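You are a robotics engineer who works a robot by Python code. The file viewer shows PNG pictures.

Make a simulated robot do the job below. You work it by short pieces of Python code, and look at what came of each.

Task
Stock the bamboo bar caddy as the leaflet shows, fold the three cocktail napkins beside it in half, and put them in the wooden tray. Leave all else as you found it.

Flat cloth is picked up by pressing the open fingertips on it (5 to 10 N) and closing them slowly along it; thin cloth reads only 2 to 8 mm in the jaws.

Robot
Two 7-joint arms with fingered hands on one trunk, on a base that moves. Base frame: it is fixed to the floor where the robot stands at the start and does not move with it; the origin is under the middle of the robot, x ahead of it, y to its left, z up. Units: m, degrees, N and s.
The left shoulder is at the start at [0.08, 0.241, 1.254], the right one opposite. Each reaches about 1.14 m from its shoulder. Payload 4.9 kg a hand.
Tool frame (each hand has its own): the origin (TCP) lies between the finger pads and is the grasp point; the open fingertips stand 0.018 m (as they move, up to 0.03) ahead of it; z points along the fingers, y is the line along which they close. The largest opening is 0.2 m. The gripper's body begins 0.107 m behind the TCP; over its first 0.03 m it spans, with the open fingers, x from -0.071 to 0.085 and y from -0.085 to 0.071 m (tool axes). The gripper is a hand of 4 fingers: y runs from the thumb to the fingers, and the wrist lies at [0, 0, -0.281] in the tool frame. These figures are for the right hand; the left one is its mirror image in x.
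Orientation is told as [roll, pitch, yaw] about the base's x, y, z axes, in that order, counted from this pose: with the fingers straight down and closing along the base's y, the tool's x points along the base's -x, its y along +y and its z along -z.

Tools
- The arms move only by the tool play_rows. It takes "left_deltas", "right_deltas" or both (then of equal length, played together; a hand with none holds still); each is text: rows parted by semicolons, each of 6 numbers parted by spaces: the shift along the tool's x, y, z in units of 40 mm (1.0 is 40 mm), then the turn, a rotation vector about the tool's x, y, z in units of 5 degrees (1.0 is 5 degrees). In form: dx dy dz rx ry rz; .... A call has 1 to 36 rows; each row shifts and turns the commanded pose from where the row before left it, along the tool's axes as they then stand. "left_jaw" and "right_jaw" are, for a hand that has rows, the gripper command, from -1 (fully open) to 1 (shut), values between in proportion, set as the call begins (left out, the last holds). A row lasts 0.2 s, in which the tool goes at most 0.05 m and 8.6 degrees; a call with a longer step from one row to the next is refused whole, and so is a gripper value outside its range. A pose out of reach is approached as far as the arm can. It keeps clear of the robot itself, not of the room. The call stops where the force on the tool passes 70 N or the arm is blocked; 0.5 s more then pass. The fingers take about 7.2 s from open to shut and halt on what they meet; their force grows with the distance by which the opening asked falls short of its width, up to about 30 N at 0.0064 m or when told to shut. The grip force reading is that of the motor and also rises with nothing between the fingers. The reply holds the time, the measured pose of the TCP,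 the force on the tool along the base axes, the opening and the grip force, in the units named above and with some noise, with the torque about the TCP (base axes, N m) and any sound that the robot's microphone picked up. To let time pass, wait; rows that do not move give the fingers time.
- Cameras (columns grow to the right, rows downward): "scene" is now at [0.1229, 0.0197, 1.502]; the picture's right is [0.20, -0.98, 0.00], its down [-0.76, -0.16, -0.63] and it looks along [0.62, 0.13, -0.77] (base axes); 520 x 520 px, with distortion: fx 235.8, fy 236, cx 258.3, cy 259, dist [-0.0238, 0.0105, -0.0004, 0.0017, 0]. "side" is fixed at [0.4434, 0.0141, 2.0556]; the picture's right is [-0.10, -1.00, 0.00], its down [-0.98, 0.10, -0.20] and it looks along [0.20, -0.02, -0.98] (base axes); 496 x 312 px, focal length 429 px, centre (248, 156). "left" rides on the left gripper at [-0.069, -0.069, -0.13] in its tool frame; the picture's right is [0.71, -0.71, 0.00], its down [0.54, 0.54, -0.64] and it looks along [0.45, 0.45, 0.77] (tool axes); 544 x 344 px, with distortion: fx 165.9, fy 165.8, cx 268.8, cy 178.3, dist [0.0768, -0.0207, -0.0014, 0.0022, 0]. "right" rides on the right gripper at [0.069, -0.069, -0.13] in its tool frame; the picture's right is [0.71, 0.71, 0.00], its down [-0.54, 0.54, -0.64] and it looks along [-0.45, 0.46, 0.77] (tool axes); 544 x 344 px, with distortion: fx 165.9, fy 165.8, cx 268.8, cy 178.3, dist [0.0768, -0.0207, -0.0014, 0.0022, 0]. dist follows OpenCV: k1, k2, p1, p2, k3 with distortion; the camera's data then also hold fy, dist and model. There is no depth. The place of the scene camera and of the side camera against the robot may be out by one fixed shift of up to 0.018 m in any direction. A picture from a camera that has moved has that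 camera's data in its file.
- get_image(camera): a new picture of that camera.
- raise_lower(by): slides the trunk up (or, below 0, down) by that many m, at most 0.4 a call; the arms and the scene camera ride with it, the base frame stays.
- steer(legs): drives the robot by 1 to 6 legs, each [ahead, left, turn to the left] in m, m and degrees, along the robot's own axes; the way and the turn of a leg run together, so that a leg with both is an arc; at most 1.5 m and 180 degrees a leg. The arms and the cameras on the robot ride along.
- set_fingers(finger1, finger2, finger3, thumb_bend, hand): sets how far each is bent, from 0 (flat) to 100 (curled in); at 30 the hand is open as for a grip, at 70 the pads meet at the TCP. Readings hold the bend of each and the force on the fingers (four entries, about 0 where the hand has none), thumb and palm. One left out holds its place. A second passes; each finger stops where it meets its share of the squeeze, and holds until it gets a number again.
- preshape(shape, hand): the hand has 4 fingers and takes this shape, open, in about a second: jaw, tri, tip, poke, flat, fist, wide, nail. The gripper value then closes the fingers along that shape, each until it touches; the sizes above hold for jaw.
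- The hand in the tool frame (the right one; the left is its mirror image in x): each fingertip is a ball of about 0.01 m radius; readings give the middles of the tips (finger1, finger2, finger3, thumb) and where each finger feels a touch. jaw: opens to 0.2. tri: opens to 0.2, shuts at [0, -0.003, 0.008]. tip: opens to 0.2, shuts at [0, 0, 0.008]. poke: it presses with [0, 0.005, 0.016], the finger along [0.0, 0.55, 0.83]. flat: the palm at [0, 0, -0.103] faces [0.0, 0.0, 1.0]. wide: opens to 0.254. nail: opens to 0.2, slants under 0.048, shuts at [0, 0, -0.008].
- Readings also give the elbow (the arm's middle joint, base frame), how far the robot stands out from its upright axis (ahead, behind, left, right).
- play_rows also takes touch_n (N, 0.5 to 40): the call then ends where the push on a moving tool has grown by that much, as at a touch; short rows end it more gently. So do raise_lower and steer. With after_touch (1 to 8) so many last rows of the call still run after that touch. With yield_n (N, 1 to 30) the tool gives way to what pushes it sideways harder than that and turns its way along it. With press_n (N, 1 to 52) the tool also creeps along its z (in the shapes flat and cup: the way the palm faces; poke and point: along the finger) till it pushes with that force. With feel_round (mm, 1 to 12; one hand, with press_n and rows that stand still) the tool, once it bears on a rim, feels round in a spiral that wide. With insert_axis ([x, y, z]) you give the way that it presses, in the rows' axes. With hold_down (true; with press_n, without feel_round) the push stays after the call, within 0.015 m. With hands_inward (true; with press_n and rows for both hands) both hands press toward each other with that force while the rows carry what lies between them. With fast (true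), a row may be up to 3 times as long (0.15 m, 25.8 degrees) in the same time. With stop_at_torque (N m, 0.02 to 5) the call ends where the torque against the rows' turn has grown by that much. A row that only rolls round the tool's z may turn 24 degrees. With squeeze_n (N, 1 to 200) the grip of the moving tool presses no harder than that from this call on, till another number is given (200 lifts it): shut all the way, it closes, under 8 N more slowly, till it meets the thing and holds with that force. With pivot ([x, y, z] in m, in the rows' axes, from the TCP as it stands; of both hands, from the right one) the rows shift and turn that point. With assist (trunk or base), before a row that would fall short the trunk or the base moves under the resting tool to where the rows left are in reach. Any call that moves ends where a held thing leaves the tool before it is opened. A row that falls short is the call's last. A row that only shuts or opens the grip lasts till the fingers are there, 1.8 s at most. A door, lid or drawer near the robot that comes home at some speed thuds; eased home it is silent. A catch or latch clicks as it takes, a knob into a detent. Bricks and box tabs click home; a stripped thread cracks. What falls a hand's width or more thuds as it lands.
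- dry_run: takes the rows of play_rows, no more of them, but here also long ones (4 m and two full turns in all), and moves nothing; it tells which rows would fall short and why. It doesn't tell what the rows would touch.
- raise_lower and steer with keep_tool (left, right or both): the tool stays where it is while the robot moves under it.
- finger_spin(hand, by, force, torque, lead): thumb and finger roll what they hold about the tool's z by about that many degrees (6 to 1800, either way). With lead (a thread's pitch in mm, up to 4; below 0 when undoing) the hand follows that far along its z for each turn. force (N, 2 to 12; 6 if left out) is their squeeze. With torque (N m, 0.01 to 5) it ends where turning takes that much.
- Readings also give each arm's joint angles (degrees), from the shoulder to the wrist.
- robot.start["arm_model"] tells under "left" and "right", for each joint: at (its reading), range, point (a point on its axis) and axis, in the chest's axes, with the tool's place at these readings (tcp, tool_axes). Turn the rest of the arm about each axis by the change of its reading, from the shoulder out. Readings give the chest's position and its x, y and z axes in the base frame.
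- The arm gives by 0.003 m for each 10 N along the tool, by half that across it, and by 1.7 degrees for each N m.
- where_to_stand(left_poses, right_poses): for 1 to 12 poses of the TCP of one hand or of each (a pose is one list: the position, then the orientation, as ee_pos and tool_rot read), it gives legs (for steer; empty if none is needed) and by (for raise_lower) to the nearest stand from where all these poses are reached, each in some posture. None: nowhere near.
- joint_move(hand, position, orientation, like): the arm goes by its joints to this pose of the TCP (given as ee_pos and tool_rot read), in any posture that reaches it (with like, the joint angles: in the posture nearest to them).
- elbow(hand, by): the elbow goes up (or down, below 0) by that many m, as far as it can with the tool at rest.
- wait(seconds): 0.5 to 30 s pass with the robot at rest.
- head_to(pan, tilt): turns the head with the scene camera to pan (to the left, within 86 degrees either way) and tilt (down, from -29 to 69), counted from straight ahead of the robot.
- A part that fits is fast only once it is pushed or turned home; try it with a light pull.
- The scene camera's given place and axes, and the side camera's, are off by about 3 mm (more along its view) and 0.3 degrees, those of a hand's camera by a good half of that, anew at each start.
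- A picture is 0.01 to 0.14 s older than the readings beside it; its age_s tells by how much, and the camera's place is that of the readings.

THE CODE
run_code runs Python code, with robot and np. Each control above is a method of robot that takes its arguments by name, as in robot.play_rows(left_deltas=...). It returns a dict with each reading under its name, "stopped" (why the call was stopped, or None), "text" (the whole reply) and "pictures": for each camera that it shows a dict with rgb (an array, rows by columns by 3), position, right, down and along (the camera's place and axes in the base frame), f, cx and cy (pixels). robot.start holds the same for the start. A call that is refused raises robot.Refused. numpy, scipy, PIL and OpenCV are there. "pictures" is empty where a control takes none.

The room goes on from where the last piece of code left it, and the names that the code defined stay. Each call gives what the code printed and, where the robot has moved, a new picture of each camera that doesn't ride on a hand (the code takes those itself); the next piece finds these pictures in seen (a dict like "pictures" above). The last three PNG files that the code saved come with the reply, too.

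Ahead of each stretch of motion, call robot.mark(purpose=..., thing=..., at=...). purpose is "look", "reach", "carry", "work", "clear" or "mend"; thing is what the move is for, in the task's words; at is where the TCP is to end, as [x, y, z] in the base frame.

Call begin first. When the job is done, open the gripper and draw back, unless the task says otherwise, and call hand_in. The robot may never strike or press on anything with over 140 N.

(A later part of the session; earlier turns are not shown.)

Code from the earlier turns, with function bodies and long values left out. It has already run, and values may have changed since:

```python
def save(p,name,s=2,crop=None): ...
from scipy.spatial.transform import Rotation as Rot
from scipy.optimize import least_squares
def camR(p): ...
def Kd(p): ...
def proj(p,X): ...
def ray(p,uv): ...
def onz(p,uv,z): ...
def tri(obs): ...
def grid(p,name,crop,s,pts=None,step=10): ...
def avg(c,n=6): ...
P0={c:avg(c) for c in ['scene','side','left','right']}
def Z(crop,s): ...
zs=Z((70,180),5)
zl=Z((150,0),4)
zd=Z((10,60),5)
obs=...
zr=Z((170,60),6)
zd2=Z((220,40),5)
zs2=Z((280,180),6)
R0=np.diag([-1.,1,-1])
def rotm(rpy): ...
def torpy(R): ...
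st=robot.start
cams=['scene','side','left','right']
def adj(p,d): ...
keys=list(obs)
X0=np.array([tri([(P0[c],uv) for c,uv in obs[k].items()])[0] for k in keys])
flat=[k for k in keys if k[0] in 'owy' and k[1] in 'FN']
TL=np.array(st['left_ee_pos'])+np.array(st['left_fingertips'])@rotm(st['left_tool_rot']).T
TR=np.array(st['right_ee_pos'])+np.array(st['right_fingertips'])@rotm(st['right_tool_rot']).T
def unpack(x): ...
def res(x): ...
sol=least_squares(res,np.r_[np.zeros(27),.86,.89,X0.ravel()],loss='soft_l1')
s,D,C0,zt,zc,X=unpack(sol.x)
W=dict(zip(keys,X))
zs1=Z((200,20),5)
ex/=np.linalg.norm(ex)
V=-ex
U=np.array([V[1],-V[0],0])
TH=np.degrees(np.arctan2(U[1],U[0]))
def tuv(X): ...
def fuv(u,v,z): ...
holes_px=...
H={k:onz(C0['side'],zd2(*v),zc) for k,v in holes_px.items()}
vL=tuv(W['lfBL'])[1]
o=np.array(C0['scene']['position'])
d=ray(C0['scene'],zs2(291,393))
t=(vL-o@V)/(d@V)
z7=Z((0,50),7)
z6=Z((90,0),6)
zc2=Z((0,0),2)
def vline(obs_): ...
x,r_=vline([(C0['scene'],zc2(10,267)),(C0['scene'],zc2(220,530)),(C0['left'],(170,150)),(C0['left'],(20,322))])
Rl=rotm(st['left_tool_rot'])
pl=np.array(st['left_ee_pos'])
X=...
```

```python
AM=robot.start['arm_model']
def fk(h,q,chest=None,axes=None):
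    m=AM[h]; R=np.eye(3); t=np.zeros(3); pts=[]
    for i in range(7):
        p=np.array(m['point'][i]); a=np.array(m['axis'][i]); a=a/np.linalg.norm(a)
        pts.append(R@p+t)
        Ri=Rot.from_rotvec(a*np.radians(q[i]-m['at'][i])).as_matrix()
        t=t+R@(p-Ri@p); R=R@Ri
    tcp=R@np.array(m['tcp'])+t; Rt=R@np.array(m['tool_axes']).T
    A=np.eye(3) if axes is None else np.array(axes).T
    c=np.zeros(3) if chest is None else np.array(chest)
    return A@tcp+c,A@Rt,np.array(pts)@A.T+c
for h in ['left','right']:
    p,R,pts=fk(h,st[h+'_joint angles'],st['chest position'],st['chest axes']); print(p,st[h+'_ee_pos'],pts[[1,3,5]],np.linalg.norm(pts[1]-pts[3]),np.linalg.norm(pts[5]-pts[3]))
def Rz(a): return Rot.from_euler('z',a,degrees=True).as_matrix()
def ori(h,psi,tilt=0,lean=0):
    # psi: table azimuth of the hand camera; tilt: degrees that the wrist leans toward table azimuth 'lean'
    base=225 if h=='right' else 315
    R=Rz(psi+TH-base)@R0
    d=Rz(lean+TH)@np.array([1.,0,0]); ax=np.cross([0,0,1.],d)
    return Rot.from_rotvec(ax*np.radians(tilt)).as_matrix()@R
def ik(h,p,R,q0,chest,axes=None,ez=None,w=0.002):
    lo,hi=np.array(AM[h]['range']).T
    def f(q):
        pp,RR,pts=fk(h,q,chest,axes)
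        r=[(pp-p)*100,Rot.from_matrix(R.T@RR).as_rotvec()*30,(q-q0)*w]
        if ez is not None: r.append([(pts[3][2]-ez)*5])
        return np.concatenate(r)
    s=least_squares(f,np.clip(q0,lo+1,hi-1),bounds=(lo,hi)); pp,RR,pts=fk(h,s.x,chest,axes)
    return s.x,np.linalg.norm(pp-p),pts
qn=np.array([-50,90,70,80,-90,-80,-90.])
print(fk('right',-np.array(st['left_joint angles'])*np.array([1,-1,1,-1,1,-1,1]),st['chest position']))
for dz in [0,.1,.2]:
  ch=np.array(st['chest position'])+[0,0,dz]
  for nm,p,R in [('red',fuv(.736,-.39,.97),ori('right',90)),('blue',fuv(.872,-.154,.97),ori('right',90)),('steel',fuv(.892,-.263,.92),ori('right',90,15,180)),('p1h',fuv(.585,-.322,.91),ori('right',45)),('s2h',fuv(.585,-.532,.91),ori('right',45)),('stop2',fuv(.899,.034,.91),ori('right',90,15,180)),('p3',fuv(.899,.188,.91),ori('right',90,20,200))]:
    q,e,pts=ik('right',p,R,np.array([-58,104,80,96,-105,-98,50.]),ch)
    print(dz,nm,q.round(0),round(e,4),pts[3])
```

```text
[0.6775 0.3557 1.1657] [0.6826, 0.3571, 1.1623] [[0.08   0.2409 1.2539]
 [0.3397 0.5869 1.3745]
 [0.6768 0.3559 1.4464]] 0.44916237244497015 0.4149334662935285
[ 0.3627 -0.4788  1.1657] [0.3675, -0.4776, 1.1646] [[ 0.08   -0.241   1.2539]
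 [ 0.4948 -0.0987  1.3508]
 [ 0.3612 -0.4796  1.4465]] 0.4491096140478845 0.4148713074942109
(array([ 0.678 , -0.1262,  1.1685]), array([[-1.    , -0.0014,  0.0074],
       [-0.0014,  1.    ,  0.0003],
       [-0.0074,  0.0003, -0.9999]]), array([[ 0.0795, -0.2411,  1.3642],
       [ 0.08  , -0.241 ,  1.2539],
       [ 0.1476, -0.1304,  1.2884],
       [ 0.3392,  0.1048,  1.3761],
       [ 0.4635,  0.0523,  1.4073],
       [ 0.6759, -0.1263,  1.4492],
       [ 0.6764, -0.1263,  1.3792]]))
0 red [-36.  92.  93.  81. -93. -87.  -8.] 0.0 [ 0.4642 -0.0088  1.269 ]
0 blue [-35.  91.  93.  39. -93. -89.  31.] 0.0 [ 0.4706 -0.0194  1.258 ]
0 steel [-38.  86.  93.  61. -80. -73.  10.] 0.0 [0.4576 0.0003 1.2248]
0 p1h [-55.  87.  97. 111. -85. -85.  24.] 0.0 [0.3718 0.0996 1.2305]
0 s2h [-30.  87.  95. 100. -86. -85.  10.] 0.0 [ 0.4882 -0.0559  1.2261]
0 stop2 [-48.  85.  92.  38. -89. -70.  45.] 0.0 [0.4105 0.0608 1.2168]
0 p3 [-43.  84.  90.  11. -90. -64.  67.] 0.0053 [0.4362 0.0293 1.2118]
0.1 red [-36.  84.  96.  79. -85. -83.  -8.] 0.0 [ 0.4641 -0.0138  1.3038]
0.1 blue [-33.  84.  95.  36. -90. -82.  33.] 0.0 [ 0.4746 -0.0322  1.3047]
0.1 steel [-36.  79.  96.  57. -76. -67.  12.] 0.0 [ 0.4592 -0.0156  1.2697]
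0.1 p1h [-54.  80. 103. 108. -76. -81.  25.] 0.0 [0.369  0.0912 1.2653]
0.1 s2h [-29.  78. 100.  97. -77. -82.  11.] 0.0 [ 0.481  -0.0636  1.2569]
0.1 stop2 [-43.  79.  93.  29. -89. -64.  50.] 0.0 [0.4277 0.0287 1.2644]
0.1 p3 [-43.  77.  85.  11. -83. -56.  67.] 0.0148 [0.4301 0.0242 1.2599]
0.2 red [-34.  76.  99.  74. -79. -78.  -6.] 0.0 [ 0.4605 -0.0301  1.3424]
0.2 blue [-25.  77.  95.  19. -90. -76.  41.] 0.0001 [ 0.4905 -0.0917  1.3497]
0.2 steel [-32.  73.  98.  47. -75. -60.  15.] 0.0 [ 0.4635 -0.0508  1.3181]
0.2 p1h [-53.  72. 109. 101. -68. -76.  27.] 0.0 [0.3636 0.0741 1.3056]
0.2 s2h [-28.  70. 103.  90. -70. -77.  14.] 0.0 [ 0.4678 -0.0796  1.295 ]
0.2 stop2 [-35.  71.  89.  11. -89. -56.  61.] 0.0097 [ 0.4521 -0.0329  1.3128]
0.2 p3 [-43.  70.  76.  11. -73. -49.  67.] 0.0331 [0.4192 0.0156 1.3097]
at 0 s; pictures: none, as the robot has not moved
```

```python
ch=np.array(st['chest position'])+[0,0,.12]
q0=np.array(st['right_joint angles'])
for nm,p,R in [('red',fuv(.736,-.39,.97),ori('right',90)),('blue',fuv(.872,-.154,.97),ori('right',90)),('steel',fuv(.892,-.263,.92),ori('right',90,15,180)),('p1h',fuv(.585,-.322,.91),ori('right',45)),('s2h',fuv(.585,-.532,.91),ori('right',45)),('mud',fuv(.428,-.091,1.03),ori('right',90,15,90)),('p1',fuv(.509,-.083,.9),ori('right',90,15,90)),('stop2',fuv(.899,.034,.91),ori('right',90,15,180))]:
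    q,e,pts=ik('right',p,R,np.array([40,100,-60,80,70,-70,0.]),ch)
    print(nm,q.round(0),round(e,4),pts[3])
for psi in [0,45,90,135,180,-90]:
  for tgt in [(.62,-.4,1.22)]:
    q1,e,pts=ik('right',fuv(*tgt),ori('right',psi),np.array([40,100,-70,80,90,-90,0.]),ch)
    print(psi,q1.round(0),e)
    for s in [.25,.5,.75]:
        p,R,pts=fk('right',q0+(q1-q0)*s,ch); print('   ',s,tuv(p),R[:,2].round(2),tuv(pts[5]),tuv(pts[3]))
```

```text
red [ 39.  70. -80.  78.  69. -95.  72.] 0.0 [ 0.4333 -0.4779  1.23  ]
blue [ -0.  76. -71.  34.  66. -89.  68.] 0.0 [ 0.5166 -0.1993  1.2775]
steel [ 18.  67. -73.  55.  55. -77.  71.] 0.0 [ 0.4889 -0.3285  1.21  ]
p1h [  49.   41.  -71.  107.   43. -115.  119.] 0.0 [ 0.3089 -0.4419  1.0439]
s2h [  64.   52.  -75.   96.   52. -105.  102.] 0.0 [ 0.2737 -0.5463  1.1076]
mud [  20.   85.  -98.  127.   84. -101.  144.] 0.0 [ 0.5129 -0.3532  1.3326]
p1 [  21.   55.  -91.  110.   53. -115.  120.] 0.0 [ 0.4376 -0.3341  1.1187]
stop2 [-18.  73. -71.  24.  57. -69.  79.] 0.0 [ 0.4785 -0.0712  1.2555]
0 [  53.  118. -100.  101.  117.  -76.  167.] 9.903465221310492e-06
    0.25 [ 0.2833 -0.6734  1.8001] [ 0.57 -0.82  0.02] [ 0.1641 -0.4194  1.7935] [ 0.4592 -0.3024  1.5264]
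    0.5 [ 0.4154 -0.2262  2.0575] [ 0.7  -0.02  0.72] [ 0.2236 -0.1892  1.8559] [ 0.4178 -0.4062  1.5605]
    0.75 [ 0.7303 -0.1141  1.63  ] [ 0.91  0.21 -0.35] [ 0.4674 -0.1309  1.7271] [ 0.3544 -0.5002  1.5754]
45 [ 54. 106. -89. 101. 106. -88. 127.] 8.099108838529836e-06
    0.25 [ 0.3095 -0.6899  1.7456] [ 0.58 -0.81 -0.11] [ 0.1854 -0.4402  1.7775] [ 0.4665 -0.3068  1.503 ]
    0.5 [ 0.4562 -0.3416  2.0151] [ 0.78 -0.21  0.59] [ 0.2502 -0.248   1.8489] [ 0.4304 -0.4203  1.5173]
    0.75 [ 0.7367 -0.2025  1.6519] [ 0.94  0.11 -0.31] [ 0.4701 -0.1913  1.739 ] [ 0.367  -0.5246  1.5145]
90 [ 54. 100. -83. 101. 101. -95.  84.] 5.956973681388625e-06
    0.25 [ 0.3227 -0.6947  1.7188] [ 0.59 -0.79 -0.18] [ 0.1962 -0.4492  1.769 ] [ 0.4698 -0.3072  1.4914]
    0.5 [ 0.476  -0.3909  1.9845] [ 0.81 -0.29  0.51] [ 0.2638 -0.2748  1.842 ] [ 0.4364 -0.4233  1.4953]
    0.75 [ 0.7373 -0.2454  1.6504] [ 0.95  0.06 -0.32] [ 0.4724 -0.2199  1.7398] [ 0.3739 -0.5305  1.483 ]
135 [ 54.  97. -80. 101.  99. -98.  39.] 3.7505388212849627e-06
    0.25 [ 0.3302 -0.6965  1.7035] [ 0.59 -0.78 -0.22] [ 0.2024 -0.454   1.764 ] [ 0.4716 -0.3069  1.4847]
    0.5 [ 0.487  -0.4169  1.9645] [ 0.83 -0.32  0.45] [ 0.2716 -0.2895  1.8372] [ 0.4398 -0.424   1.4826]
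    0.75 [ 0.7369 -0.2691  1.6464] [ 0.94  0.03 -0.33] [ 0.474  -0.2358  1.7389] [ 0.378  -0.5321  1.4647]
180 [  53.   95.  -78.  101.   97. -101.   -5.] 1.94643359774397e-06
    0.25 [ 0.335  -0.6974  1.6937] [ 0.59 -0.77 -0.24] [ 0.2064 -0.457   1.7607] [ 0.4727 -0.3065  1.4805]
    0.5 [ 0.4938 -0.4325  1.951 ] [ 0.84 -0.35  0.42] [ 0.2767 -0.2986  1.8338] [ 0.4419 -0.424   1.4745]
    0.75 [ 0.7365 -0.2837  1.6426] [ 0.94  0.02 -0.34] [ 0.4751 -0.2458  1.7378] [ 0.3807 -0.5324  1.4531]
-90 [  53.   92.  -76.  101.   95. -103.  -95.] 4.573089237761442e-06
    0.25 [ 0.3405 -0.6981  1.6821] [ 0.59 -0.76 -0.27] [ 0.2111 -0.4605  1.7568] [ 0.4739 -0.3059  1.4755]
    0.5 [ 0.5016 -0.4499  1.9343] [ 0.85 -0.37  0.37] [ 0.2826 -0.3091  1.8295] [ 0.4443 -0.4236  1.465 ]
    0.75 [ 0.7356 -0.3004  1.6372] [ 0.94 -0.   -0.35] [ 0.4765 -0.2573  1.7362] [ 0.3839 -0.532   1.4394]
at 0 s; pictures: none, as the robot has not moved
```

```python
from scipy.spatial.transform import Slerp
S={'r':robot.start}
CMD={h:(np.array(st[h+'_ee_pos']),rotm(st[h+'_tool_rot'])) for h in ['left','right']}
def meas(h,r=None):
    r=r or S['r']; return np.array(r[h+'_ee_pos']),rotm(r[h+'_tool_rot'])
def dense(start,wps,blend=0.04,ds=0.002):
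    # waypoints (p,R): polyline with rounded corners; the length counts turns as well
    ps=[start[0]]+[np.array(w[0],float) for w in wps]; Rs=[start[1]]+[w[1] for w in wps]
    L=[max(np.linalg.norm(ps[i+1]-ps[i]),np.degrees(Rot.from_matrix(Rs[i].T@Rs[i+1]).magnitude())*0.0055,1e-6) for i in range(len(wps))]
    s=np.r_[0,np.cumsum(L)]; n=max(int(s[-1]/ds),20); t=np.linspace(0,s[-1],n+1)
    Pp=np.array([np.interp(t,s,np.array(ps)[:,k]) for k in range(3)]).T
    Q=Slerp(s,Rot.from_matrix(Rs))(np.clip(t,0,s[-1])).as_quat()
    for i in range(1,len(Q)):
        if Q[i]@Q[i-1]<0: Q[i]=-Q[i]
    k=int(blend/(s[-1]/n)); P2=Pp.copy(); Q2=Q.copy()
    if len(wps)>1 and k>0:
        for i in range(n+1):
            m=min(k,i,n-i); P2[i]=Pp[i-m:i+m+1].mean(0); Q2[i]=Q[i-m:i+m+1].mean(0)
    return t,P2,Rot.from_quat(Q2)
def path(start,wps,v=0.04,blend=0.04,n=None,ease=True):
    t,Pp,Q=dense(start,wps,blend); Ltot=t[-1]
    if n is None: n=max(1,int(np.ceil(Ltot/v))+(2 if ease and Ltot>1.5*v else 0))
    w=np.ones(n)
    if ease and n>=4: w[0]=w[-1]=.35; w[1]=w[-2]=.75
    s=np.cumsum(w)/w.sum()*Ltot; sl=Slerp(t,Q)
    return [(np.array([np.interp(x,t,Pp[:,k]) for k in range(3)]),sl(min(x,Ltot)).as_matrix()) for x in s]
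def rows(start,poses):
    out=[];p,R=start
    for p2,R2 in poses:
        d=R.T@(p2-p)/.04; r=np.degrees(Rot.from_matrix(R.T@R2).as_rotvec())/5
        out.append(' '.join('%.4f'%x for x in np.r_[d,r])); p,R=p2,R2
    return '; '.join(out)
def show(r,hs=('left','right')):
    print('t',r['time_s'],'stopped:',r['stopped'], 'chest z',r['chest position'][2])
    for h in hs:
        p,R=meas(h,r)
        print(h,'uvz',tuv(p),'err mm',((p-CMD[h][0])*1e3).round(1),'rot err',np.degrees(Rot.from_matrix(CMD[h][1].T@R).as_rotvec()).round(1),'F',r[h+'_wrist_force'],'w',r[h+'_gripper_width'],'g',r[h+'_grasp_force'])
        print('   q',r[h+'_joint angles'],'elbow',tuv(r[h+'_elbow']),'tips',r[h+'_fingertips'],'ff',r[h+'_finger forces'])
    ex=[l for l in r['text'].split('\n') if not any(l.startswith(k) for k in ['time_s','left_','right_','trunk travel','robot x','stands out','chest','head pan'])]
    if ex: print('  ',ex)
def jaw(w): return 1-2*w/0.2
ch=np.array(st['chest position'])+[0,0,.15]
for A,B in [((.75,-.70,1.20),(.77,-.60,1.18)),((.76,-.68,1.20),(.78,-.62,1.18)),((.76,-.69,1.20),(.76,-.66,1.18))]:
    qa,e,pts=ik('right',fuv(*A),ori('right',0),np.array([20,90,75,30,-90,-90,100.]),ch)
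    qb,e2,pts=ik('right',fuv(*B),ori('right',45),np.array([40,95,-90,30,90,-90,60.]),ch)
    print(qa.round(0),e,qb.round(0),e2)
    for s_ in [.25,.5,.75]:
        p,R,pts=fk('right',qa+(qb-qa)*s_,ch); print('   ',s_,tuv(p),R[:,2].round(2),tuv(pts[5]),tuv(pts[3]))
# towel rail
print(tuv(tri([(C0['scene'],(472,172)),(C0['side'],(441,15))])[0]))
o=np.array(C0['scene']['position']); d=ray(C0['scene'],(494,78)); print('rail foot',tuv(o+d*(0.96-o@U)/(d@U)))
```

```text
[  6.  93.  81.  36. -84. -97.  84.] 5.087730300565127e-06 [ 41.  94. -90.  51.  93. -93.  91.] 5.935275457111399e-06
    0.25 [ 0.7869 -0.7981  1.4115] [ 0.41 -0.2  -0.89] [ 0.6819 -0.7226  1.6606] [ 0.4359 -0.4551  1.4606]
    0.5 [ 0.847  -0.7381  1.5364] [ 0.62 -0.25 -0.75] [ 0.687  -0.641   1.7457] [ 0.415  -0.4882  1.4723]
    0.75 [ 0.8802 -0.6287  1.4312] [ 0.5  -0.14 -0.86] [ 0.7483 -0.5677  1.6713] [ 0.3928 -0.5224  1.4622]
[  4.  92.  81.  37. -84. -97.  85.] 5.2606150661895485e-06 [ 38.  94. -90.  44.  92. -93.  86.] 5.090852086150235e-06
    0.25 [ 0.8095 -0.7647  1.4034] [ 0.41 -0.18 -0.9 ] [ 0.7055 -0.6955  1.6548] [ 0.4436 -0.4396  1.4598]
    0.5 [ 0.8668 -0.7086  1.5063] [ 0.58 -0.21 -0.78] [ 0.7153 -0.6228  1.7264] [ 0.4246 -0.4726  1.4714]
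    0.75 [ 0.8859 -0.6246  1.4015] [ 0.44 -0.12 -0.89] [ 0.7682 -0.5699  1.6504] [ 0.4045 -0.5068  1.4611]
[  6.  93.  81.  34. -84. -97.  86.] 4.694127885338815e-06 [ 41.  94. -90.  43.  92. -93.  83.] 4.967768682806073e-06
    0.25 [ 0.7964 -0.7844  1.3901] [ 0.38 -0.18 -0.91] [ 0.6999 -0.7171  1.6449] [ 0.4356 -0.4556  1.461 ]
    0.5 [ 0.8467 -0.7453  1.4917] [ 0.55 -0.23 -0.8 ] [ 0.7044 -0.6568  1.7169] [ 0.4145 -0.4889  1.4721]
    0.75 [ 0.865  -0.67    1.3961] [ 0.43 -0.14 -0.89] [ 0.753  -0.6108  1.6466] [ 0.3922 -0.5233  1.4614]
[ 0.8549 -0.6598  1.0867]
rail foot [ 0.96   -0.6241  1.3074]
at 0 s; pictures: none, as the robot has not moved
```

```python
def sd_box(Pq,lo,hi):
    lo=np.array(lo);hi=np.array(hi); q=np.abs(Pq-(lo+hi)/2)-(hi-lo)/2
    return np.linalg.norm(np.maximum(q,0),axis=1)+np.minimum(q.max(1),0)
def sd_cyl(Pq,u,v,r,z0,z1):
    q=np.c_[np.hypot(Pq[:,0]-u,Pq[:,1]-v)-r,np.abs(Pq[:,2]-(z0+z1)/2)-(z1-z0)/2]
    return np.linalg.norm(np.maximum(q,0),axis=1)+np.minimum(q.max(1),0)
def sd_card(Pq):
    a=np.array([.329,.864]);b=np.array([.4795,1.127]);e=(b-a)/np.linalg.norm(b-a);nn=np.array([-e[1],e[0]])
    d=Pq[:,[0,2]]-a
    return sd_box(np.c_[d@e,Pq[:,1],d@nn],[0,-.557,-.006],[np.linalg.norm(b-a),-.135,.002])
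ZT=0.861; ZC=0.896
OBJ={'blue':[.872,-.154,.016,.972],'green':[.7415,-.1504,.016,.972],'orange':[.7736,-.2228,.016,.972],'red':[.736,-.390,.016,.972],
'steel':[.892,-.263,.021,.931],'brass':[.760,-.289,.023,.93],'stop1':[.622,-.104,.017,.909],'stop2':[.899,.034,.017,.909],'mud':[.428,-.091,.018,1.039],
'p1':[.509,-.083,.012,.94],'p2':[.828,-.308,.012,.94],'p3':[.898,.188,.012,.94]}
def env(X,skip=()):
    Pq=tuv(X); d={'wall':.957-Pq[:,0],'lwall':.93-Pq[:,1],'table':sd_box(Pq,[.307,-.616,.82],[.94,.499,ZT]),'card':sd_card(Pq),
      'easel':sd_box(Pq,[.33,-.557,ZT],[.523,-.135,ZT+.006]),'caddy':sd_box(Pq,[.5495,-.568,ZT],[.6916,-.146,ZC]),
      'towel':sd_box(Pq,[.85,-1.3,1.0],[.96,-.59,1.35]),'counter':sd_box(Pq,[.5,-1.6,0],[.96,-.62,1.0])}
    d['tray']=np.min([sd_box(Pq,[.677,-.085,ZT],[.686,.211,.897]),sd_box(Pq,[.845,-.085,ZT],[.854,.211,.897]),sd_box(Pq,[.677,-.085,ZT],[.854,-.076,.897]),sd_box(Pq,[.677,.202,ZT],[.854,.211,.897])],0)
    for k,o in OBJ.items(): d[k]=sd_cyl(Pq,o[0],o[1],o[2],ZT,o[3])
    return {k:v for k,v in d.items() if k not in skip}
def hand_spheres(h,w):
    r=w/2+.01; zt_=.008+np.sqrt(.11**2-(r-.06)**2)-np.sqrt(.11**2-.05**2); sp=[]
    pl=[(.06,-.11,.012),(.06+(r-.06)*.7,-.06+(zt_-.008)*.6,.013),(r+(.06-r)*.1,zt_-.026,.012),(r,zt_,.01)]
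    for a in range(4):
        c,s=np.cos(a*np.pi/2),np.sin(a*np.pi/2)
        for i in range(3):
            for t in np.linspace(0,1,5):
                x=np.array(pl[i])*(1-t)+np.array(pl[i+1])*t; sp.append([c*x[0],s*x[0],x[1],x[2]])
    for a in np.arange(0,360,22.5):
        c,s=np.cos(np.radians(a)),np.sin(np.radians(a)); sp+= [[.052*c,.052*s,-.122,.019],[.04*c,.04*s,-.145,.024]]
    sp+=[[0,0,-.125,.022],[0,0,-.17,.042],[0,0,-.2,.04],[0,0,-.23,.042],[0,0,-.281,.058]]
    sg=1 if h=='right' else -1
    sp+=[[sg*.075,-.075,-.14,.022],[sg*.055,-.055,-.145,.015]]
    return np.array(sp)
def clear(h,p,R,w,elbow=None,skip=(),sh=None,extra=None):
    sp=hand_spheres(h,w)
    if extra is not None: sp=np.vstack([sp,extra])
    X=p+sp[:,:3]@R.T; rad=sp[:,3]
    if elbow is not None:
        wr=p-.281*R[:,2]; t=np.linspace(0,1,10)[:,None]; X=np.vstack([X,wr+(elbow-wr)*t]); rad=np.r_[rad,np.linspace(.055,.08,10)]
        if sh is not None: X=np.vstack([X,sh+(elbow-sh)*t]); rad=np.r_[rad,np.full(10,.085)]
    return {k:float((v-rad).min()) for k,v in env(X,skip).items()}
def check(h,poses,w,skip=(),extra=None,k=4):
    out={}
    for p,R in poses:
        for kk,v in clear(h,p,R,w,skip=skip,extra=extra).items(): out[kk]=min(out.get(kk,9),v)
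    return [(a,round(b*1e3)) for a,b in sorted(out.items(),key=lambda x:x[1])[:k]]
def jseg(h,qa,qb,ch,n=9):
    F=[fk(h,qa+(qb-qa)*s,ch) for s in np.linspace(0,1,n)]; a=F[0][0];b=F[-1][0]; e=(b-a)
    dev=max(np.linalg.norm(f[0]-(a+e*np.clip((f[0]-a)@e/(e@e),0,1))) for f in F); sink=min(a[2],b[2])-min(f[0][2] for f in F)
    cl=min(min(clear(h,f[0],f[1],.2,f[2][3],sh=f[2][1]).values()) for f in F)
    ln=sum(np.linalg.norm(F[i+1][0]-F[i][0]) for i in range(n-1))
    return dev,sink,cl,ln
from scipy.optimize import minimize
ch=np.array(st['chest position'])+[0,0,.15]
qb,e2,pts=ik('right',fuv(.66,-.42,1.2),ori('right',90),np.array([50,95,-90,90,90,-90,80.]),ch); print(qb,tuv(pts[3]))
lo,hi=np.array(AM['right']['range']).T
def cost(q):
    c=0
    for a,b in [(q0,q),(q,qb)]:
        dev,sink,cl,ln=jseg('right',a,b,ch,7); c+=ln+20*max(dev-.15,0)+20*max(sink-.025,0)+20*max(.07-cl,0)
    return c+.1*(np.maximum(lo+5-q,0).sum()+np.maximum(q-hi+5,0).sum())
import time; t0=time.time(); best=[]
for g in [[15,40,0,120,0,-108,120],[40,60,0,90,0,-108,120]]:
    r=minimize(cost,np.array(g,float),method='Nelder-Mead',options={'maxfev':400,'initial_simplex':np.vstack([g,g+np.eye(7)*-12])})
    q=r.x; p,R,pts=fk('right',q,ch); print(q.round(0),r.fun,jseg('right',q0,q,ch,15),jseg('right',q,qb,ch,15),tuv(p),R[:,2],tuv(pts[3]),time.time()-t0); best.append(q)
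```

```text
[ 51.0324  95.8973 -86.6026  94.0801  96.2499 -93.1891  79.0835] [ 0.2957 -0.6166  1.4533]
[  61.   50.  -29.  142.  -37. -110.  111.] 2.288295597811906 (np.float64(0.15486549164009555), np.float64(0.0), 0.09845670321047643, np.float64(0.5759373285849358)) (np.float64(0.1995591396568739), np.float64(0.0), 0.07435100384715657, np.float64(0.7739190122549711)) [ 0.2954 -0.7584  1.5289] [ 0.1858 -0.9825 -0.0071] [ 0.1846 -0.5877  1.1446] 5.815726041793823
[  33.   84.   31.   34.   63. -110.   66.] 1.3699891763680823 (np.float64(0.14563205637090637), np.float64(0.0), 0.08561444222215321, np.float64(0.7703141003575977)) (np.float64(0.15084380383855284), np.float64(0.0), 0.07316305993403494, np.float64(0.6163435649673821)) [ 0.7524 -0.6788  1.5154] [ 0.5013  0.8644 -0.0375] [ 0.3596 -0.566   1.3936] 11.678418397903442
at 0 s; pictures: none, as the robot has not moved
```

```python
def jseg(h,qa,qb,ch,n=9,w=.06):
    F=[fk(h,qa+(qb-qa)*s,ch) for s in np.linspace(0,1,n)]; a=F[0][0];b=F[-1][0]; e=(b-a)
    dev=max(np.linalg.norm(f[0]-(a+e*np.clip((f[0]-a)@e/(e@e),0,1))) for f in F); sink=min(a[2],b[2])-min(f[0][2] for f in F)
    cl=min((min(clear(h,f[0],f[1],w,f[2][3],sh=f[2][1]).items(),key=lambda x:x[1]) for f in F),key=lambda x:x[1])
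    ln=sum(np.linalg.norm(F[i+1][0]-F[i][0]) for i in range(n-1))
    return round(dev,3),round(sink,3),cl,round(ln,3)
def ik3(h,p,R,q0,chest,q3,axes=None):
    lo,hi=np.array(AM[h]['range']).T
    def f(q):
        pp,RR,pts=fk(h,q,chest,axes)
        return np.concatenate([(pp-p)*100,Rot.from_matrix(R.T@RR).as_rotvec()*30,[(q[2]-q3)*.1]])
    s=least_squares(f,np.clip(q0,lo+1,hi-1),bounds=(lo,hi)); pp,RR,pts=fk(h,s.x,chest,axes)
    return s.x,np.linalg.norm(pp-p),pts
for dz in [.2,.25]:
  ch=np.array(st['chest position'])+[0,0,dz]
  for A,M,B,tl in [((.76,-.45,1.15),(.80,-.43,1.14),(.745,-.40,1.09),8),((.78,-.45,1.14),(.80,-.43,1.14),(.76,-.40,1.09),5),((.72,-.47,1.17),(.78,-.44,1.17),(.74,-.40,1.1),12)]:
    for q3a in [65,90]:
      qa,e,pts=ik3('right',fuv(*A),ori('right',30),np.array([0,80,75,50,-90,-90,100.]),ch,q3a)
      qm,e1,pm=ik3('right',fuv(*M),ori('right',70,tl,170),np.array([0,60,0,50,0,-100,60.]),ch,0)
      qb,e2,pts=ik3('right',fuv(*B),ori('right',90),np.array([40,95,-90,60,90,-90,60.]),ch,-80)
      print(dz,qa.round(0),qm.round(0),qb.round(0),np.round([e,e1,e2],4),tuv(pm[3]))
      print('    ',jseg('right',qa,qm,ch),jseg('right',qm,qb,ch))
```

```text
0.2 [ -24.   72.   65.   71.  -64. -106.   57.] [   4.   52.   -0.   71.    1. -115.   52.] [ 39.  74. -80.  77.  72. -96.  71.] [0.     0.0106 0.    ] [ 0.4097 -0.3403  1.2153]
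     (np.float64(0.089), np.float64(0.0), ('card', 0.025654368744944964), np.float64(0.194)) (np.float64(0.107), np.float64(0.0), ('card', 0.025654368744944964), np.float64(0.287))
0.2 [-28.  88.  90.  71. -88. -89.  52.] [   4.   52.   -0.   71.    1. -115.   52.] [ 39.  74. -80.  77.  72. -96.  71.] [0.     0.0106 0.    ] [ 0.4097 -0.3403  1.2153]
     (np.float64(0.171), np.float64(0.0), ('towel', 0.002468504985601489), np.float64(0.372)) (np.float64(0.107), np.float64(0.0), ('card', 0.025654368744944964), np.float64(0.287))
0.2 [ -23.   72.   65.   66.  -63. -104.   60.] [   4.   55.   -1.   66.    1. -115.   52.] [ 37.  75. -80.  73.  73. -95.  70.] [0.    0.017 0.   ] [ 0.4196 -0.3431  1.2324]
     (np.float64(0.083), np.float64(0.0), ('card', 0.0345001416841567), np.float64(0.177)) (np.float64(0.102), np.float64(0.0), ('card', 0.0345001416841567), np.float64(0.272))
0.2 [-26.  87.  90.  66. -87. -89.  56.] [   4.   55.   -1.   66.    1. -115.   52.] [ 37.  75. -80.  73.  73. -95.  70.] [0.    0.017 0.   ] [ 0.4196 -0.3431  1.2324]
     (np.float64(0.158), np.float64(0.0), ('towel', 0.0005040283419228981), np.float64(0.341)) (np.float64(0.102), np.float64(0.0), ('card', 0.0345001416841567), np.float64(0.272))
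0.2 [ -25.   71.   65.   80.  -66. -110.   50.] [  16.   51.  -16.   81.   15. -115.   60.] [ 40.  75. -80.  78.  73. -97.  72.] [0.     0.0169 0.    ] [ 0.3818 -0.3977  1.2024]
     (np.float64(0.144), np.float64(0.0), ('towel', 0.02810590581440927), np.float64(0.313)) (np.float64(0.08), np.float64(0.0), ('card', 0.03642818522645999), np.float64(0.216))
0.2 [-29.  89.  90.  79. -90. -90.  46.] [  16.   51.  -16.   81.   15. -115.   60.] [ 40.  75. -80.  78.  73. -97.  72.] [0.     0.0169 0.    ] [ 0.3818 -0.3977  1.2024]
     (np.float64(0.258), np.float64(0.0), ('towel', -0.001729073933030614), np.float64(0.562)) (np.float64(0.08), np.float64(0.0), ('card', 0.03642818522645999), np.float64(0.216))
0.25 [ -24.   68.   65.   70.  -60. -104.   58.] [   4.   49.   -0.   71.    0. -113.   52.] [ 39.  70. -80.  75.  68. -94.  70.] [0. 0. 0.] [ 0.3956 -0.3354  1.2431]
     (np.float64(0.085), np.float64(0.0), ('towel', 0.05623802926736789), np.float64(0.184)) (np.float64(0.103), np.float64(0.0), ('card', 0.05638374244768117), np.float64(0.278))
0.25 [-28.  83.  90.  70. -84. -88.  53.] [   4.   49.   -0.   71.    0. -113.   52.] [ 39.  70. -80.  75.  68. -94.  70.] [0. 0. 0.] [ 0.3956 -0.3354  1.2431]
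     (np.float64(0.167), np.float64(0.0), ('towel', 0.006057490880339763), np.float64(0.362)) (np.float64(0.103), np.float64(0.0), ('card', 0.05638374244768117), np.float64(0.278))
0.25 [ -22.   68.   65.   65.  -60. -102.   61.] [   4.   51.   -0.   68.    0. -114.   52.] [ 37.  71. -80.  71.  69. -93.  68.] [0. 0. 0.] [ 0.4048 -0.3372  1.2566]
     (np.float64(0.078), np.float64(0.0), ('towel', 0.05013689317694234), np.float64(0.167)) (np.float64(0.101), np.float64(0.0), ('wall', 0.05675790910910362), np.float64(0.265))
0.25 [-25.  82.  90.  65. -83. -87.  56.] [   4.   51.   -0.   68.    0. -114.   52.] [ 37.  71. -80.  71.  69. -93.  68.] [0. 0. 0.] [ 0.4048 -0.3372  1.2566]
     (np.float64(0.153), np.float64(0.0), ('towel', 0.005618770420706751), np.float64(0.33)) (np.float64(0.101), np.float64(0.0), ('wall', 0.05675790910910362), np.float64(0.265))
0.25 [ -25.   66.   65.   79.  -61. -108.   52.] [   6.   46.   -0.   81.    1. -115.   51.] [ 39.  70. -80.  77.  68. -95.  70.] [0.     0.0025 0.    ] [ 0.3808 -0.3403  1.2255]
     (np.float64(0.094), np.float64(0.0), ('card', 0.05251030738451194), np.float64(0.21)) (np.float64(0.114), np.float64(0.0), ('card', 0.05251030738451189), np.float64(0.297))
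0.25 [-29.  84.  90.  79. -85. -89.  46.] [   6.   46.   -0.   81.    1. -115.   51.] [ 39.  70. -80.  77.  68. -95.  70.] [0.     0.0025 0.    ] [ 0.3808 -0.3403  1.2255]
     (np.float64(0.19), np.float64(0.0), ('towel', 0.004504505622902558), np.float64(0.412)) (np.float64(0.114), np.float64(0.0), ('card', 0.05251030738451189), np.float64(0.297))
at 0 s; pictures: none, as the robot has not moved
```

```python
def play(plan,jaws=None,dry=False,**kw):
    # plan: {hand: list of poses}; long plans are split into calls of 36 rows
    n=len(next(iter(plan.values()))); r=None
    for i in range(0,n,36):
        a={h+'_deltas':rows(CMD[h],ps[i:i+36]) for h,ps in plan.items()}
        if dry: print(robot.dry_run(**a)['text']); return
        for h,w in (jaws or {}).items(): a[h+'_jaw']=float(w)
        r=robot.play_rows(**a,**kw); S['r']=r
        for h,ps in plan.items():
            CMD[h]=ps[i:i+36][-1]
            if r['stopped'] or kw.get('press_n') or kw.get('yield_n') or np.linalg.norm(meas(h)[0]-CMD[h][0])>.006: 
                if not r['stopped'] and not kw.get('press_n'): print('OFF',h,meas(h)[0]-CMD[h][0])
                CMD[h]=meas(h)
        if r['stopped']: break
    return r
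def mark(purpose,thing,p): robot.mark(purpose=purpose,thing=thing,at=[round(float(x),4) for x in p])
A=fuv(.74,-.42,1.17)
mark('reach','red bitters bottle',A)
r=robot.raise_lower(by=.25); S['r']=r
for h in CMD: CMD[h]=meas(h)
show(r)
ps=path(CMD['right'],[(fuv(.54,-.47,1.34),ori('right',-57)),(A,ori('right',30))],v=.04,blend=.1)
print(len(ps),check('right',ps[:12],.2),check('right',ps,.1))
play({'right':ps},dry=True)
```

```text
t 3.6 stopped: None chest z 1.5041
left uvz [0.7322 0.2425 1.4113] err mm [0. 0. 0.] rot err [0. 0. 0.] F [-0.4, -0.9, -0.4] w 0.2 g 0.1
   q [58.6, 104.6, -79.7, 96.1, 105.8, -98.2, 130.1] elbow [0.4295 0.5245 1.624 ] tips [[-0.1095, 0.0004, 0.0081], [-0.0002, 0.1101, 0.0082], [0.1096, 0.0002, 0.0077], [0.0003, -0.1094, 0.0076]] ff [0.0, 0.1, 0.0, 0.0, 0.0, 0.1]
right uvz [ 0.2858 -0.5303  1.4134] err mm [0. 0. 0.] rot err [0. 0. 0.] F [-0.3, -0.5, 0.2] w 0.2 g 0.1
   q [-23.8, 100.2, 64.3, 133.8, -115.4, -100.9, 155.3] elbow [ 0.4725 -0.1777  1.601 ] tips [[0.109, 0.0001, 0.0082], [0.0002, 0.1093, 0.0083], [-0.1094, -0.0002, 0.0088], [-0.0001, -0.1098, 0.0084]] ff [0.1, 0.0, 0.1, 0.1, 0.1, 0.0]
26 [('card', 200), ('towel', 232), ('wall', 326), ('counter', 329)] [('wall', 103), ('towel', 132), ('card', 141), ('red', 169)]
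every row is in reach
right fingertips at the last pose, as now bent (base frame): [[0.906, -0.307, 1.164], [0.786, -0.405, 1.164], [0.689, -0.285, 1.164], [0.808, -0.187, 1.164]]
at 4 s; pictures: scene, side
```

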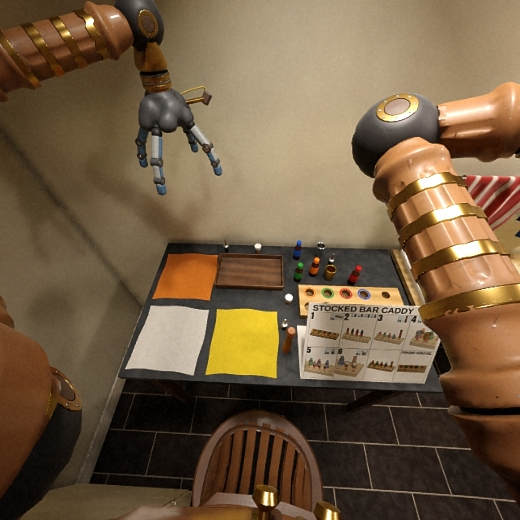

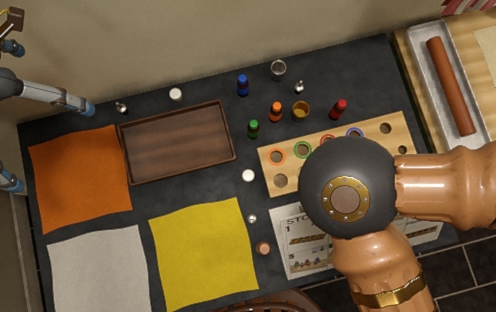

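```python
P1={c:avg(c) for c in ['scene','side','left','right']}
r=play({'right':ps},{'right':jaw(.06)}); show(r,['right'])
P2={c:avg(c) for c in ['scene','side','right']}
save(P2['right'],'a.png',2.5); save(P1['scene'],'b.png',7,(270,230,450,390))
```

```text
t 9.3 stopped: None chest z 1.5026
right uvz [ 0.7404 -0.4202  1.1705] err mm [ 0.4 -0.2  0.5] rot err [-0.   0.1  0.2] F [-0.9, -0.8, 1.3] w 0.06 g 0.1
   q [-33.4, 89.5, 95.6, 79.6, -90.2, -84.1, 49.6] elbow [ 0.465  -0.1056  1.495 ] tips [[0.0396, 0.0008, 0.0079], [0.0006, 0.0397, 0.008], [-0.0398, 0.0, 0.0081], [0.0, -0.0392, 0.0074]] ff [0.0, 0.0, 0.1, 0.1, 0.0, 0.0]
   ["right joints allow a turn about the tool's z of: [120.0, -220.0]"]
at 9 s; pictures: scene, side, a.png, b.png
```

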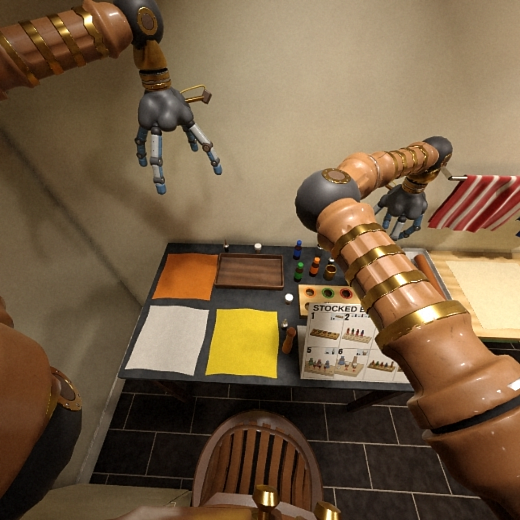

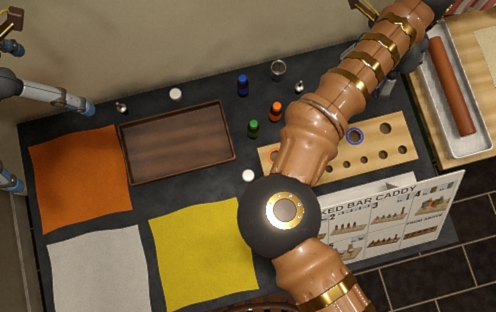

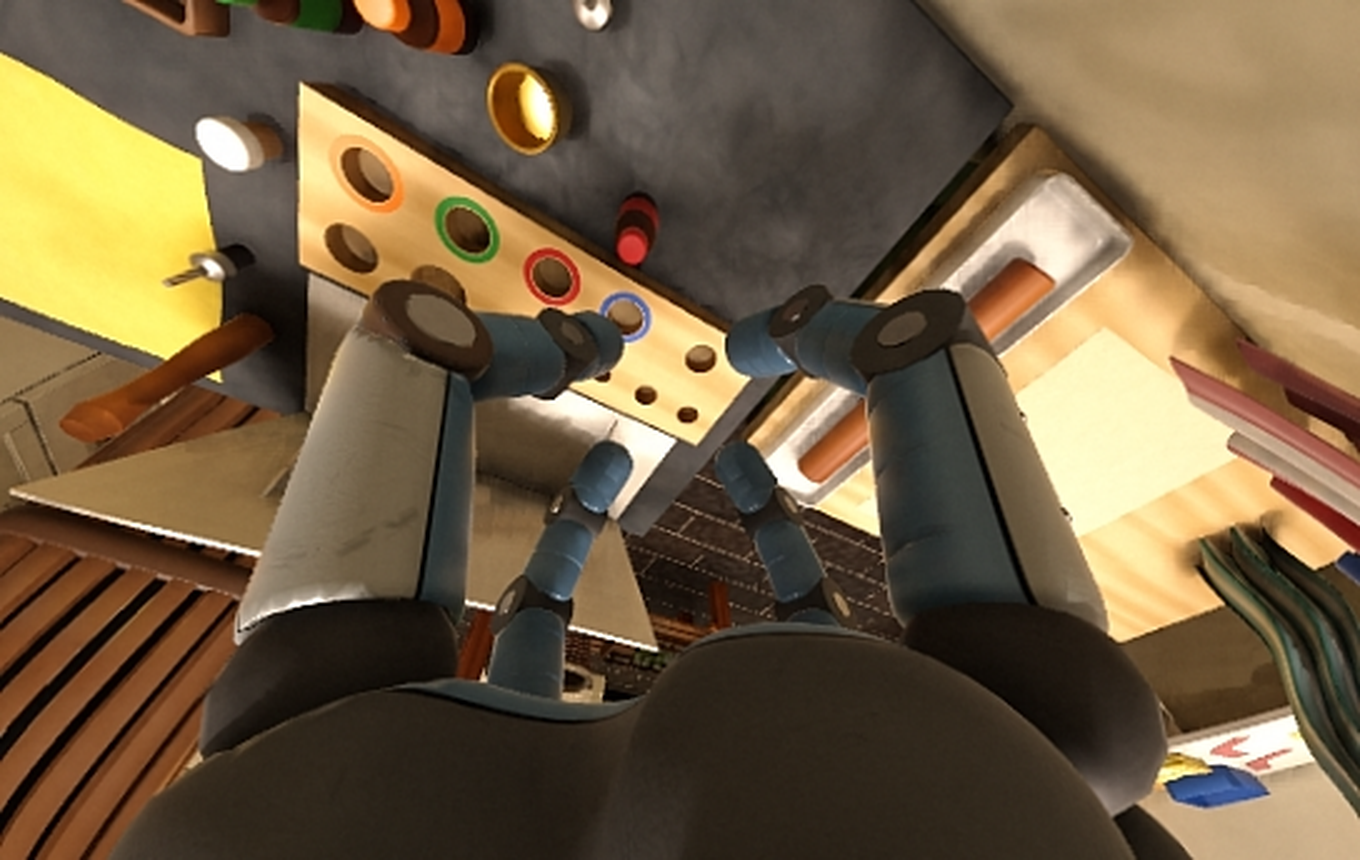

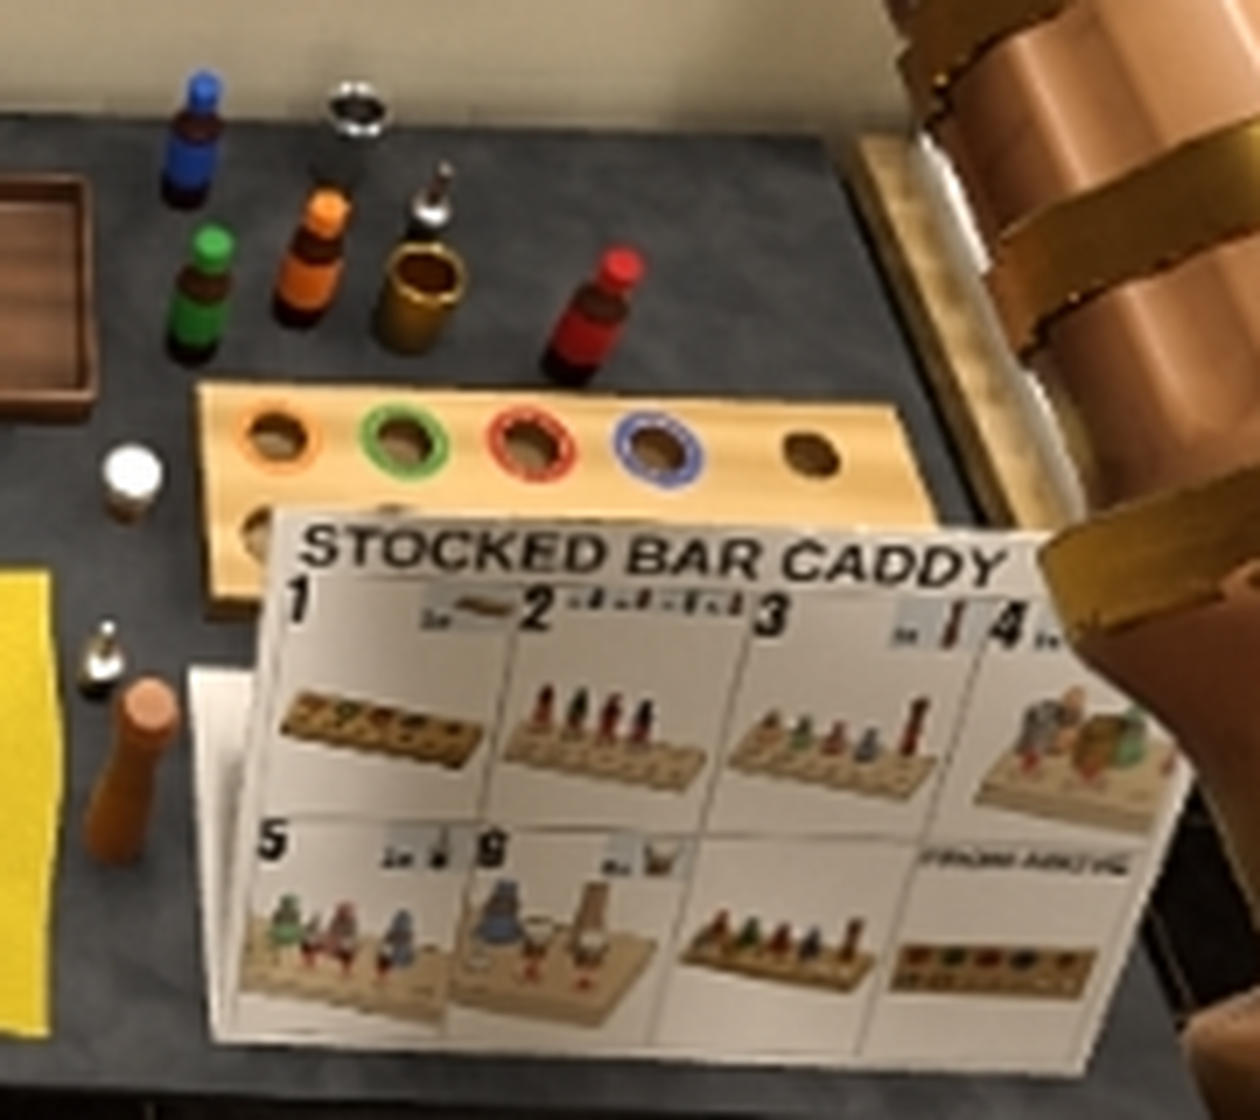

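```python
def camtool(h,p,r=None):
    pp,R=meas(h,r); q=dict(p); q['position']=(np.array(p['position'])-pp)@R
    for k in ['right','down','along']: q[k]=np.array(p[k])@R
    return q
ct=camtool('right',P2['right']); print(ct['position'],ct['right'],ct['down'],ct['along'])
z25=Z((0,0),2.5)
def onplane(p,uv,ax,val):
    d=ray(p,uv);o=np.array(p['position']); return o+d*(val-o[ax])/d[ax]
print('f1 j2',onplane(ct,z25(905,327),1,-.012),'j3',onplane(ct,z25(793,312),1,-.011))
print('th j2',onplane(ct,z25(440,320),0,.012),'j3',onplane(ct,z25(568,330),0,.011))
print('f2 j2',onplane(ct,z25(842,605),0,.012),'j3',onplane(ct,z25(787,505),0,.011))
print(proj(ct,np.array(S['r']['right_fingertips']))*2.5)
ch=np.array(S['r']['chest position']); qa=np.array(S['r']['right_joint angles'])
for M,B,tl,q3 in [((.79,-.38,1.14),(.745,-.39,1.09),8,0),((.78,-.36,1.15),(.745,-.39,1.09),8,10),((.78,-.38,1.15),(.745,-.39,1.09),8,20),((.77,-.38,1.12),(.74,-.39,1.07),8,15)]:
    qm,e1,pm=ik3('right',fuv(*M),ori('right',70,tl,170),np.array([0,60,0,50,0,-100,60.]),ch,q3)
    qb,e2,pts=ik3('right',fuv(*B),ori('right',90),np.array([40,95,-90,60,90,-90,60.]),ch,-80)
    print(qm.round(0),qb.round(0),np.round([e1,e2],4),tuv(pm[3]))
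    print('    ',jseg('right',qa,qm,ch),jseg('right',qm,qb,ch))
```

```text
[ 0.0684 -0.0708 -0.1295] [0.7076 0.7065 0.001 ] [-0.5418  0.5435 -0.6412] [-0.4536  0.4532  0.7674]
f1 j2 [ 0.0755 -0.012  -0.048 ] j3 [ 0.0586 -0.011  -0.0082]
th j2 [ 0.012  -0.0788 -0.0501] j3 [ 0.011  -0.056  -0.0164]
f2 j2 [ 0.012   0.0703 -0.0499] j3 [ 0.011   0.0522 -0.0137]
[[756.1099 352.739 ]
 [739.471  464.992 ]
 [613.28   465.4667]
 [600.0667 352.7245]]
[   1.   46.    0.   77.   -0. -115.   55.] [ 39.  69. -80.  76.  68. -95.  71.] [0.0026 0.    ] [ 0.3897 -0.3099  1.2242]
     (np.float64(0.199), np.float64(0.0), ('towel', 0.015567309487255024), np.float64(0.464)) (np.float64(0.1), np.float64(0.0), ('card', 0.045389869019691206), np.float64(0.276))
[ -12.   46.   17.   80.  -14. -115.   47.] [ 39.  69. -80.  76.  68. -95.  71.] [0.009 0.   ] [ 0.3942 -0.2469  1.2233]
     (np.float64(0.129), np.float64(0.0), ('card', 0.041778952942640266), np.float64(0.333)) (np.float64(0.153), np.float64(0.0), ('card', 0.041778952942640266), np.float64(0.391))
[ -14.   48.   24.   80.  -19. -115.   42.] [ 39.  69. -80.  76.  68. -95.  71.] [0.0033 0.    ] [ 0.4008 -0.2383  1.2321]
     (np.float64(0.114), np.float64(0.0), ('card', 0.04445205731527439), np.float64(0.281)) (np.float64(0.177), np.float64(0.0), ('wall', 0.03426035744815426), np.float64(0.438))
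[  -9.   43.   15.   81.  -11. -115.   47.] [ 39.  67. -80.  76.  66. -94.  70.] [0.0007 0.    ] [ 0.3799 -0.2633  1.2066]
     (np.float64(0.136), np.float64(0.0), ('card', 0.03860382881822125), np.float64(0.347)) (np.float64(0.153), np.float64(0.0), ('card', 0.03860382881822122), np.float64(0.374))
at 9 s; pictures: none, as the robot has not moved
```

```python
def finger_pts(r):
    # three links .063,.044,.027 from the knuckle (.06,-.11) to the tip (r,.008), as measured at r=.11 and r=.04
    a=(r-.04)/.07
    j2=np.array([.074+a*.022,-.049-a*.011]); j3=np.array([.055+a*.053,-.014-a*.004])
    return [(.06,-.11,.012),(j2[0],j2[1],.014),(j3[0],j3[1],.012),(r,.008,.01)]
def hand_spheres(h,w):
    pl=finger_pts(w/2+.01); sp=[]
    for a in range(4):
        c,s=np.cos(a*np.pi/2),np.sin(a*np.pi/2)
        for i in range(3):
            for t in np.linspace(0,1,5):
                x=np.array(pl[i])*(1-t)+np.array(pl[i+1])*t; sp.append([c*x[0],s*x[0],x[1],x[2]])
    for a in np.arange(0,360,22.5):
        c,s=np.cos(np.radians(a)),np.sin(np.radians(a)); sp+= [[.052*c,.052*s,-.122,.019],[.04*c,.04*s,-.145,.024]]
    sp+=[[0,0,-.125,.022],[0,0,-.17,.042],[0,0,-.2,.04],[0,0,-.23,.042],[0,0,-.281,.058]]
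    sg=1 if h=='right' else -1
    sp+=[[sg*.075,-.075,-.14,.022],[sg*.055,-.055,-.145,.015]]
    return np.array(sp)
Bp,BR=fuv(.736,-.39,1.08),ori('right',90)
qb,e2,pts=ik3('right',Bp,BR,np.array([40,95,-90,60,90,-90,60.]),ch,-85)
def cost(q):
    c=0
    for a,b in [(qa,q),(q,qb)]:
        F=[fk('right',a+(b-a)*s,ch) for s in np.linspace(0,1,7)]; A_=F[0][0];e=F[-1][0]-A_
        dev=max(np.linalg.norm(f[0]-(A_+e*np.clip((f[0]-A_)@e/(e@e),0,1))) for f in F); sink=min(F[0][0][2],F[-1][0][2])-min(f[0][2] for f in F)
        cl=min(min(clear('right',f[0],f[1],.06,f[2][3],sh=f[2][1]).values()) for f in F)
        ln=sum(np.linalg.norm(F[i+1][0]-F[i][0]) for i in range(6))
        c+=ln+20*max(dev-.15,0)+20*max(sink-.02,0)+20*max(.06-cl,0)
    return c+.1*(np.maximum(lo+3-q,0).sum()+np.maximum(q-hi+3,0).sum())
g=np.array([-10,50,15,74,-12,-112,47.])
r_=minimize(cost,g,method='Nelder-Mead',options={'maxfev':900,'initial_simplex':np.vstack([g,g+np.eye(7)*5])})
qm=r_.x; p,R,pts=fk('right',qm,ch,S['r']['chest axes']); print(qm.round(0),qb.round(0),r_.fun,jseg('right',qa,qm,ch,15),jseg('right',qm,qb,ch,15),tuv(p),R[:,2],tuv(pts[3]))
r=robot.get_image(camera='right'); print(r.keys())
```

```text
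[ -10.   46.   16.   78.    3. -113.   52.] [ 40.  72. -85.  78.  71. -91.  73.] 1.606106722928087 (np.float64(0.144), np.float64(0.0), ('towel', 0.04113053350778306), np.float64(0.398)) (np.float64(0.139), np.float64(0.0), ('wall', 0.041266547107064136), np.float64(0.404)) [ 0.8092 -0.3025  1.1393] [ 0.177   0.2337 -0.956 ] [ 0.393  -0.2569  1.2219]
dict_keys(['stopped', 'text', 'taken', 'pictures'])
at 9 s; pictures: none, as the robot has not moved
```

```python
mark('reach','red bitters bottle',Bp)
r=robot.joint_move(hand='right',position=[float(x) for x in p],orientation=[float(x) for x in torpy(R)],like=[float(x) for x in qm]); S['r']=r; CMD['right']=(p,R); show(r,['right'])
qn=np.array(r['right_joint angles']); print(jseg('right',qn,qb,np.array(r['chest position']),15))
if not r['stopped'] and np.abs(qn-qm).max()<12:
    r=robot.joint_move(hand='right',position=[float(x) for x in Bp],orientation=[float(x) for x in torpy(BR)],like=[float(x) for x in qb]); S['r']=r; CMD['right']=(Bp,BR); show(r,['right'])
P3={c:avg(c) for c in ['scene','side','right']}
save(P3['right'],'a.png',2.5)
```

```text
t 14.2 stopped: None chest z 1.5036
right uvz [ 0.8089 -0.3029  1.1391] err mm [-0.3 -0.4 -0.2] rot err [0.1 0.1 0.1] F [0.1, -0.9, 2.5] w 0.06 g 0.0
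   q [-10.3, 45.8, 16.1, 79.2, 2.8, -113.5, 52.0] elbow [ 0.3887 -0.2562  1.22  ] tips [[0.0396, 0.0008, 0.0079], [0.0006, 0.0397, 0.008], [-0.0398, 0.0, 0.0081], [0.0, -0.0392, 0.0074]] ff [0.0, 0.1, 0.0, 0.0, 0.0, 0.1]
(np.float64(0.14), np.float64(0.0), ('card', 0.042253623449475655), np.float64(0.408))
t 18.7 stopped: None chest z 1.5046
right uvz [ 0.7361 -0.3903  1.0797] err mm [ 0.1 -0.3 -0.3] rot err [-0.   0.3  0.1] F [1.7, 0.9, 2.2] w 0.06 g 0.1
   q [40.4, 69.3, -81.7, 79.1, 68.0, -93.3, 72.2] elbow [ 0.3434 -0.5447  1.352 ] tips [[0.0396, 0.0008, 0.0079], [0.0006, 0.0397, 0.008], [-0.0398, 0.0, 0.0081], [0.0, -0.0392, 0.0074]] ff [0.0, 0.0, 0.0, 0.1, 0.0, 0.0]
at 19 s; pictures: scene, side, a.png
```

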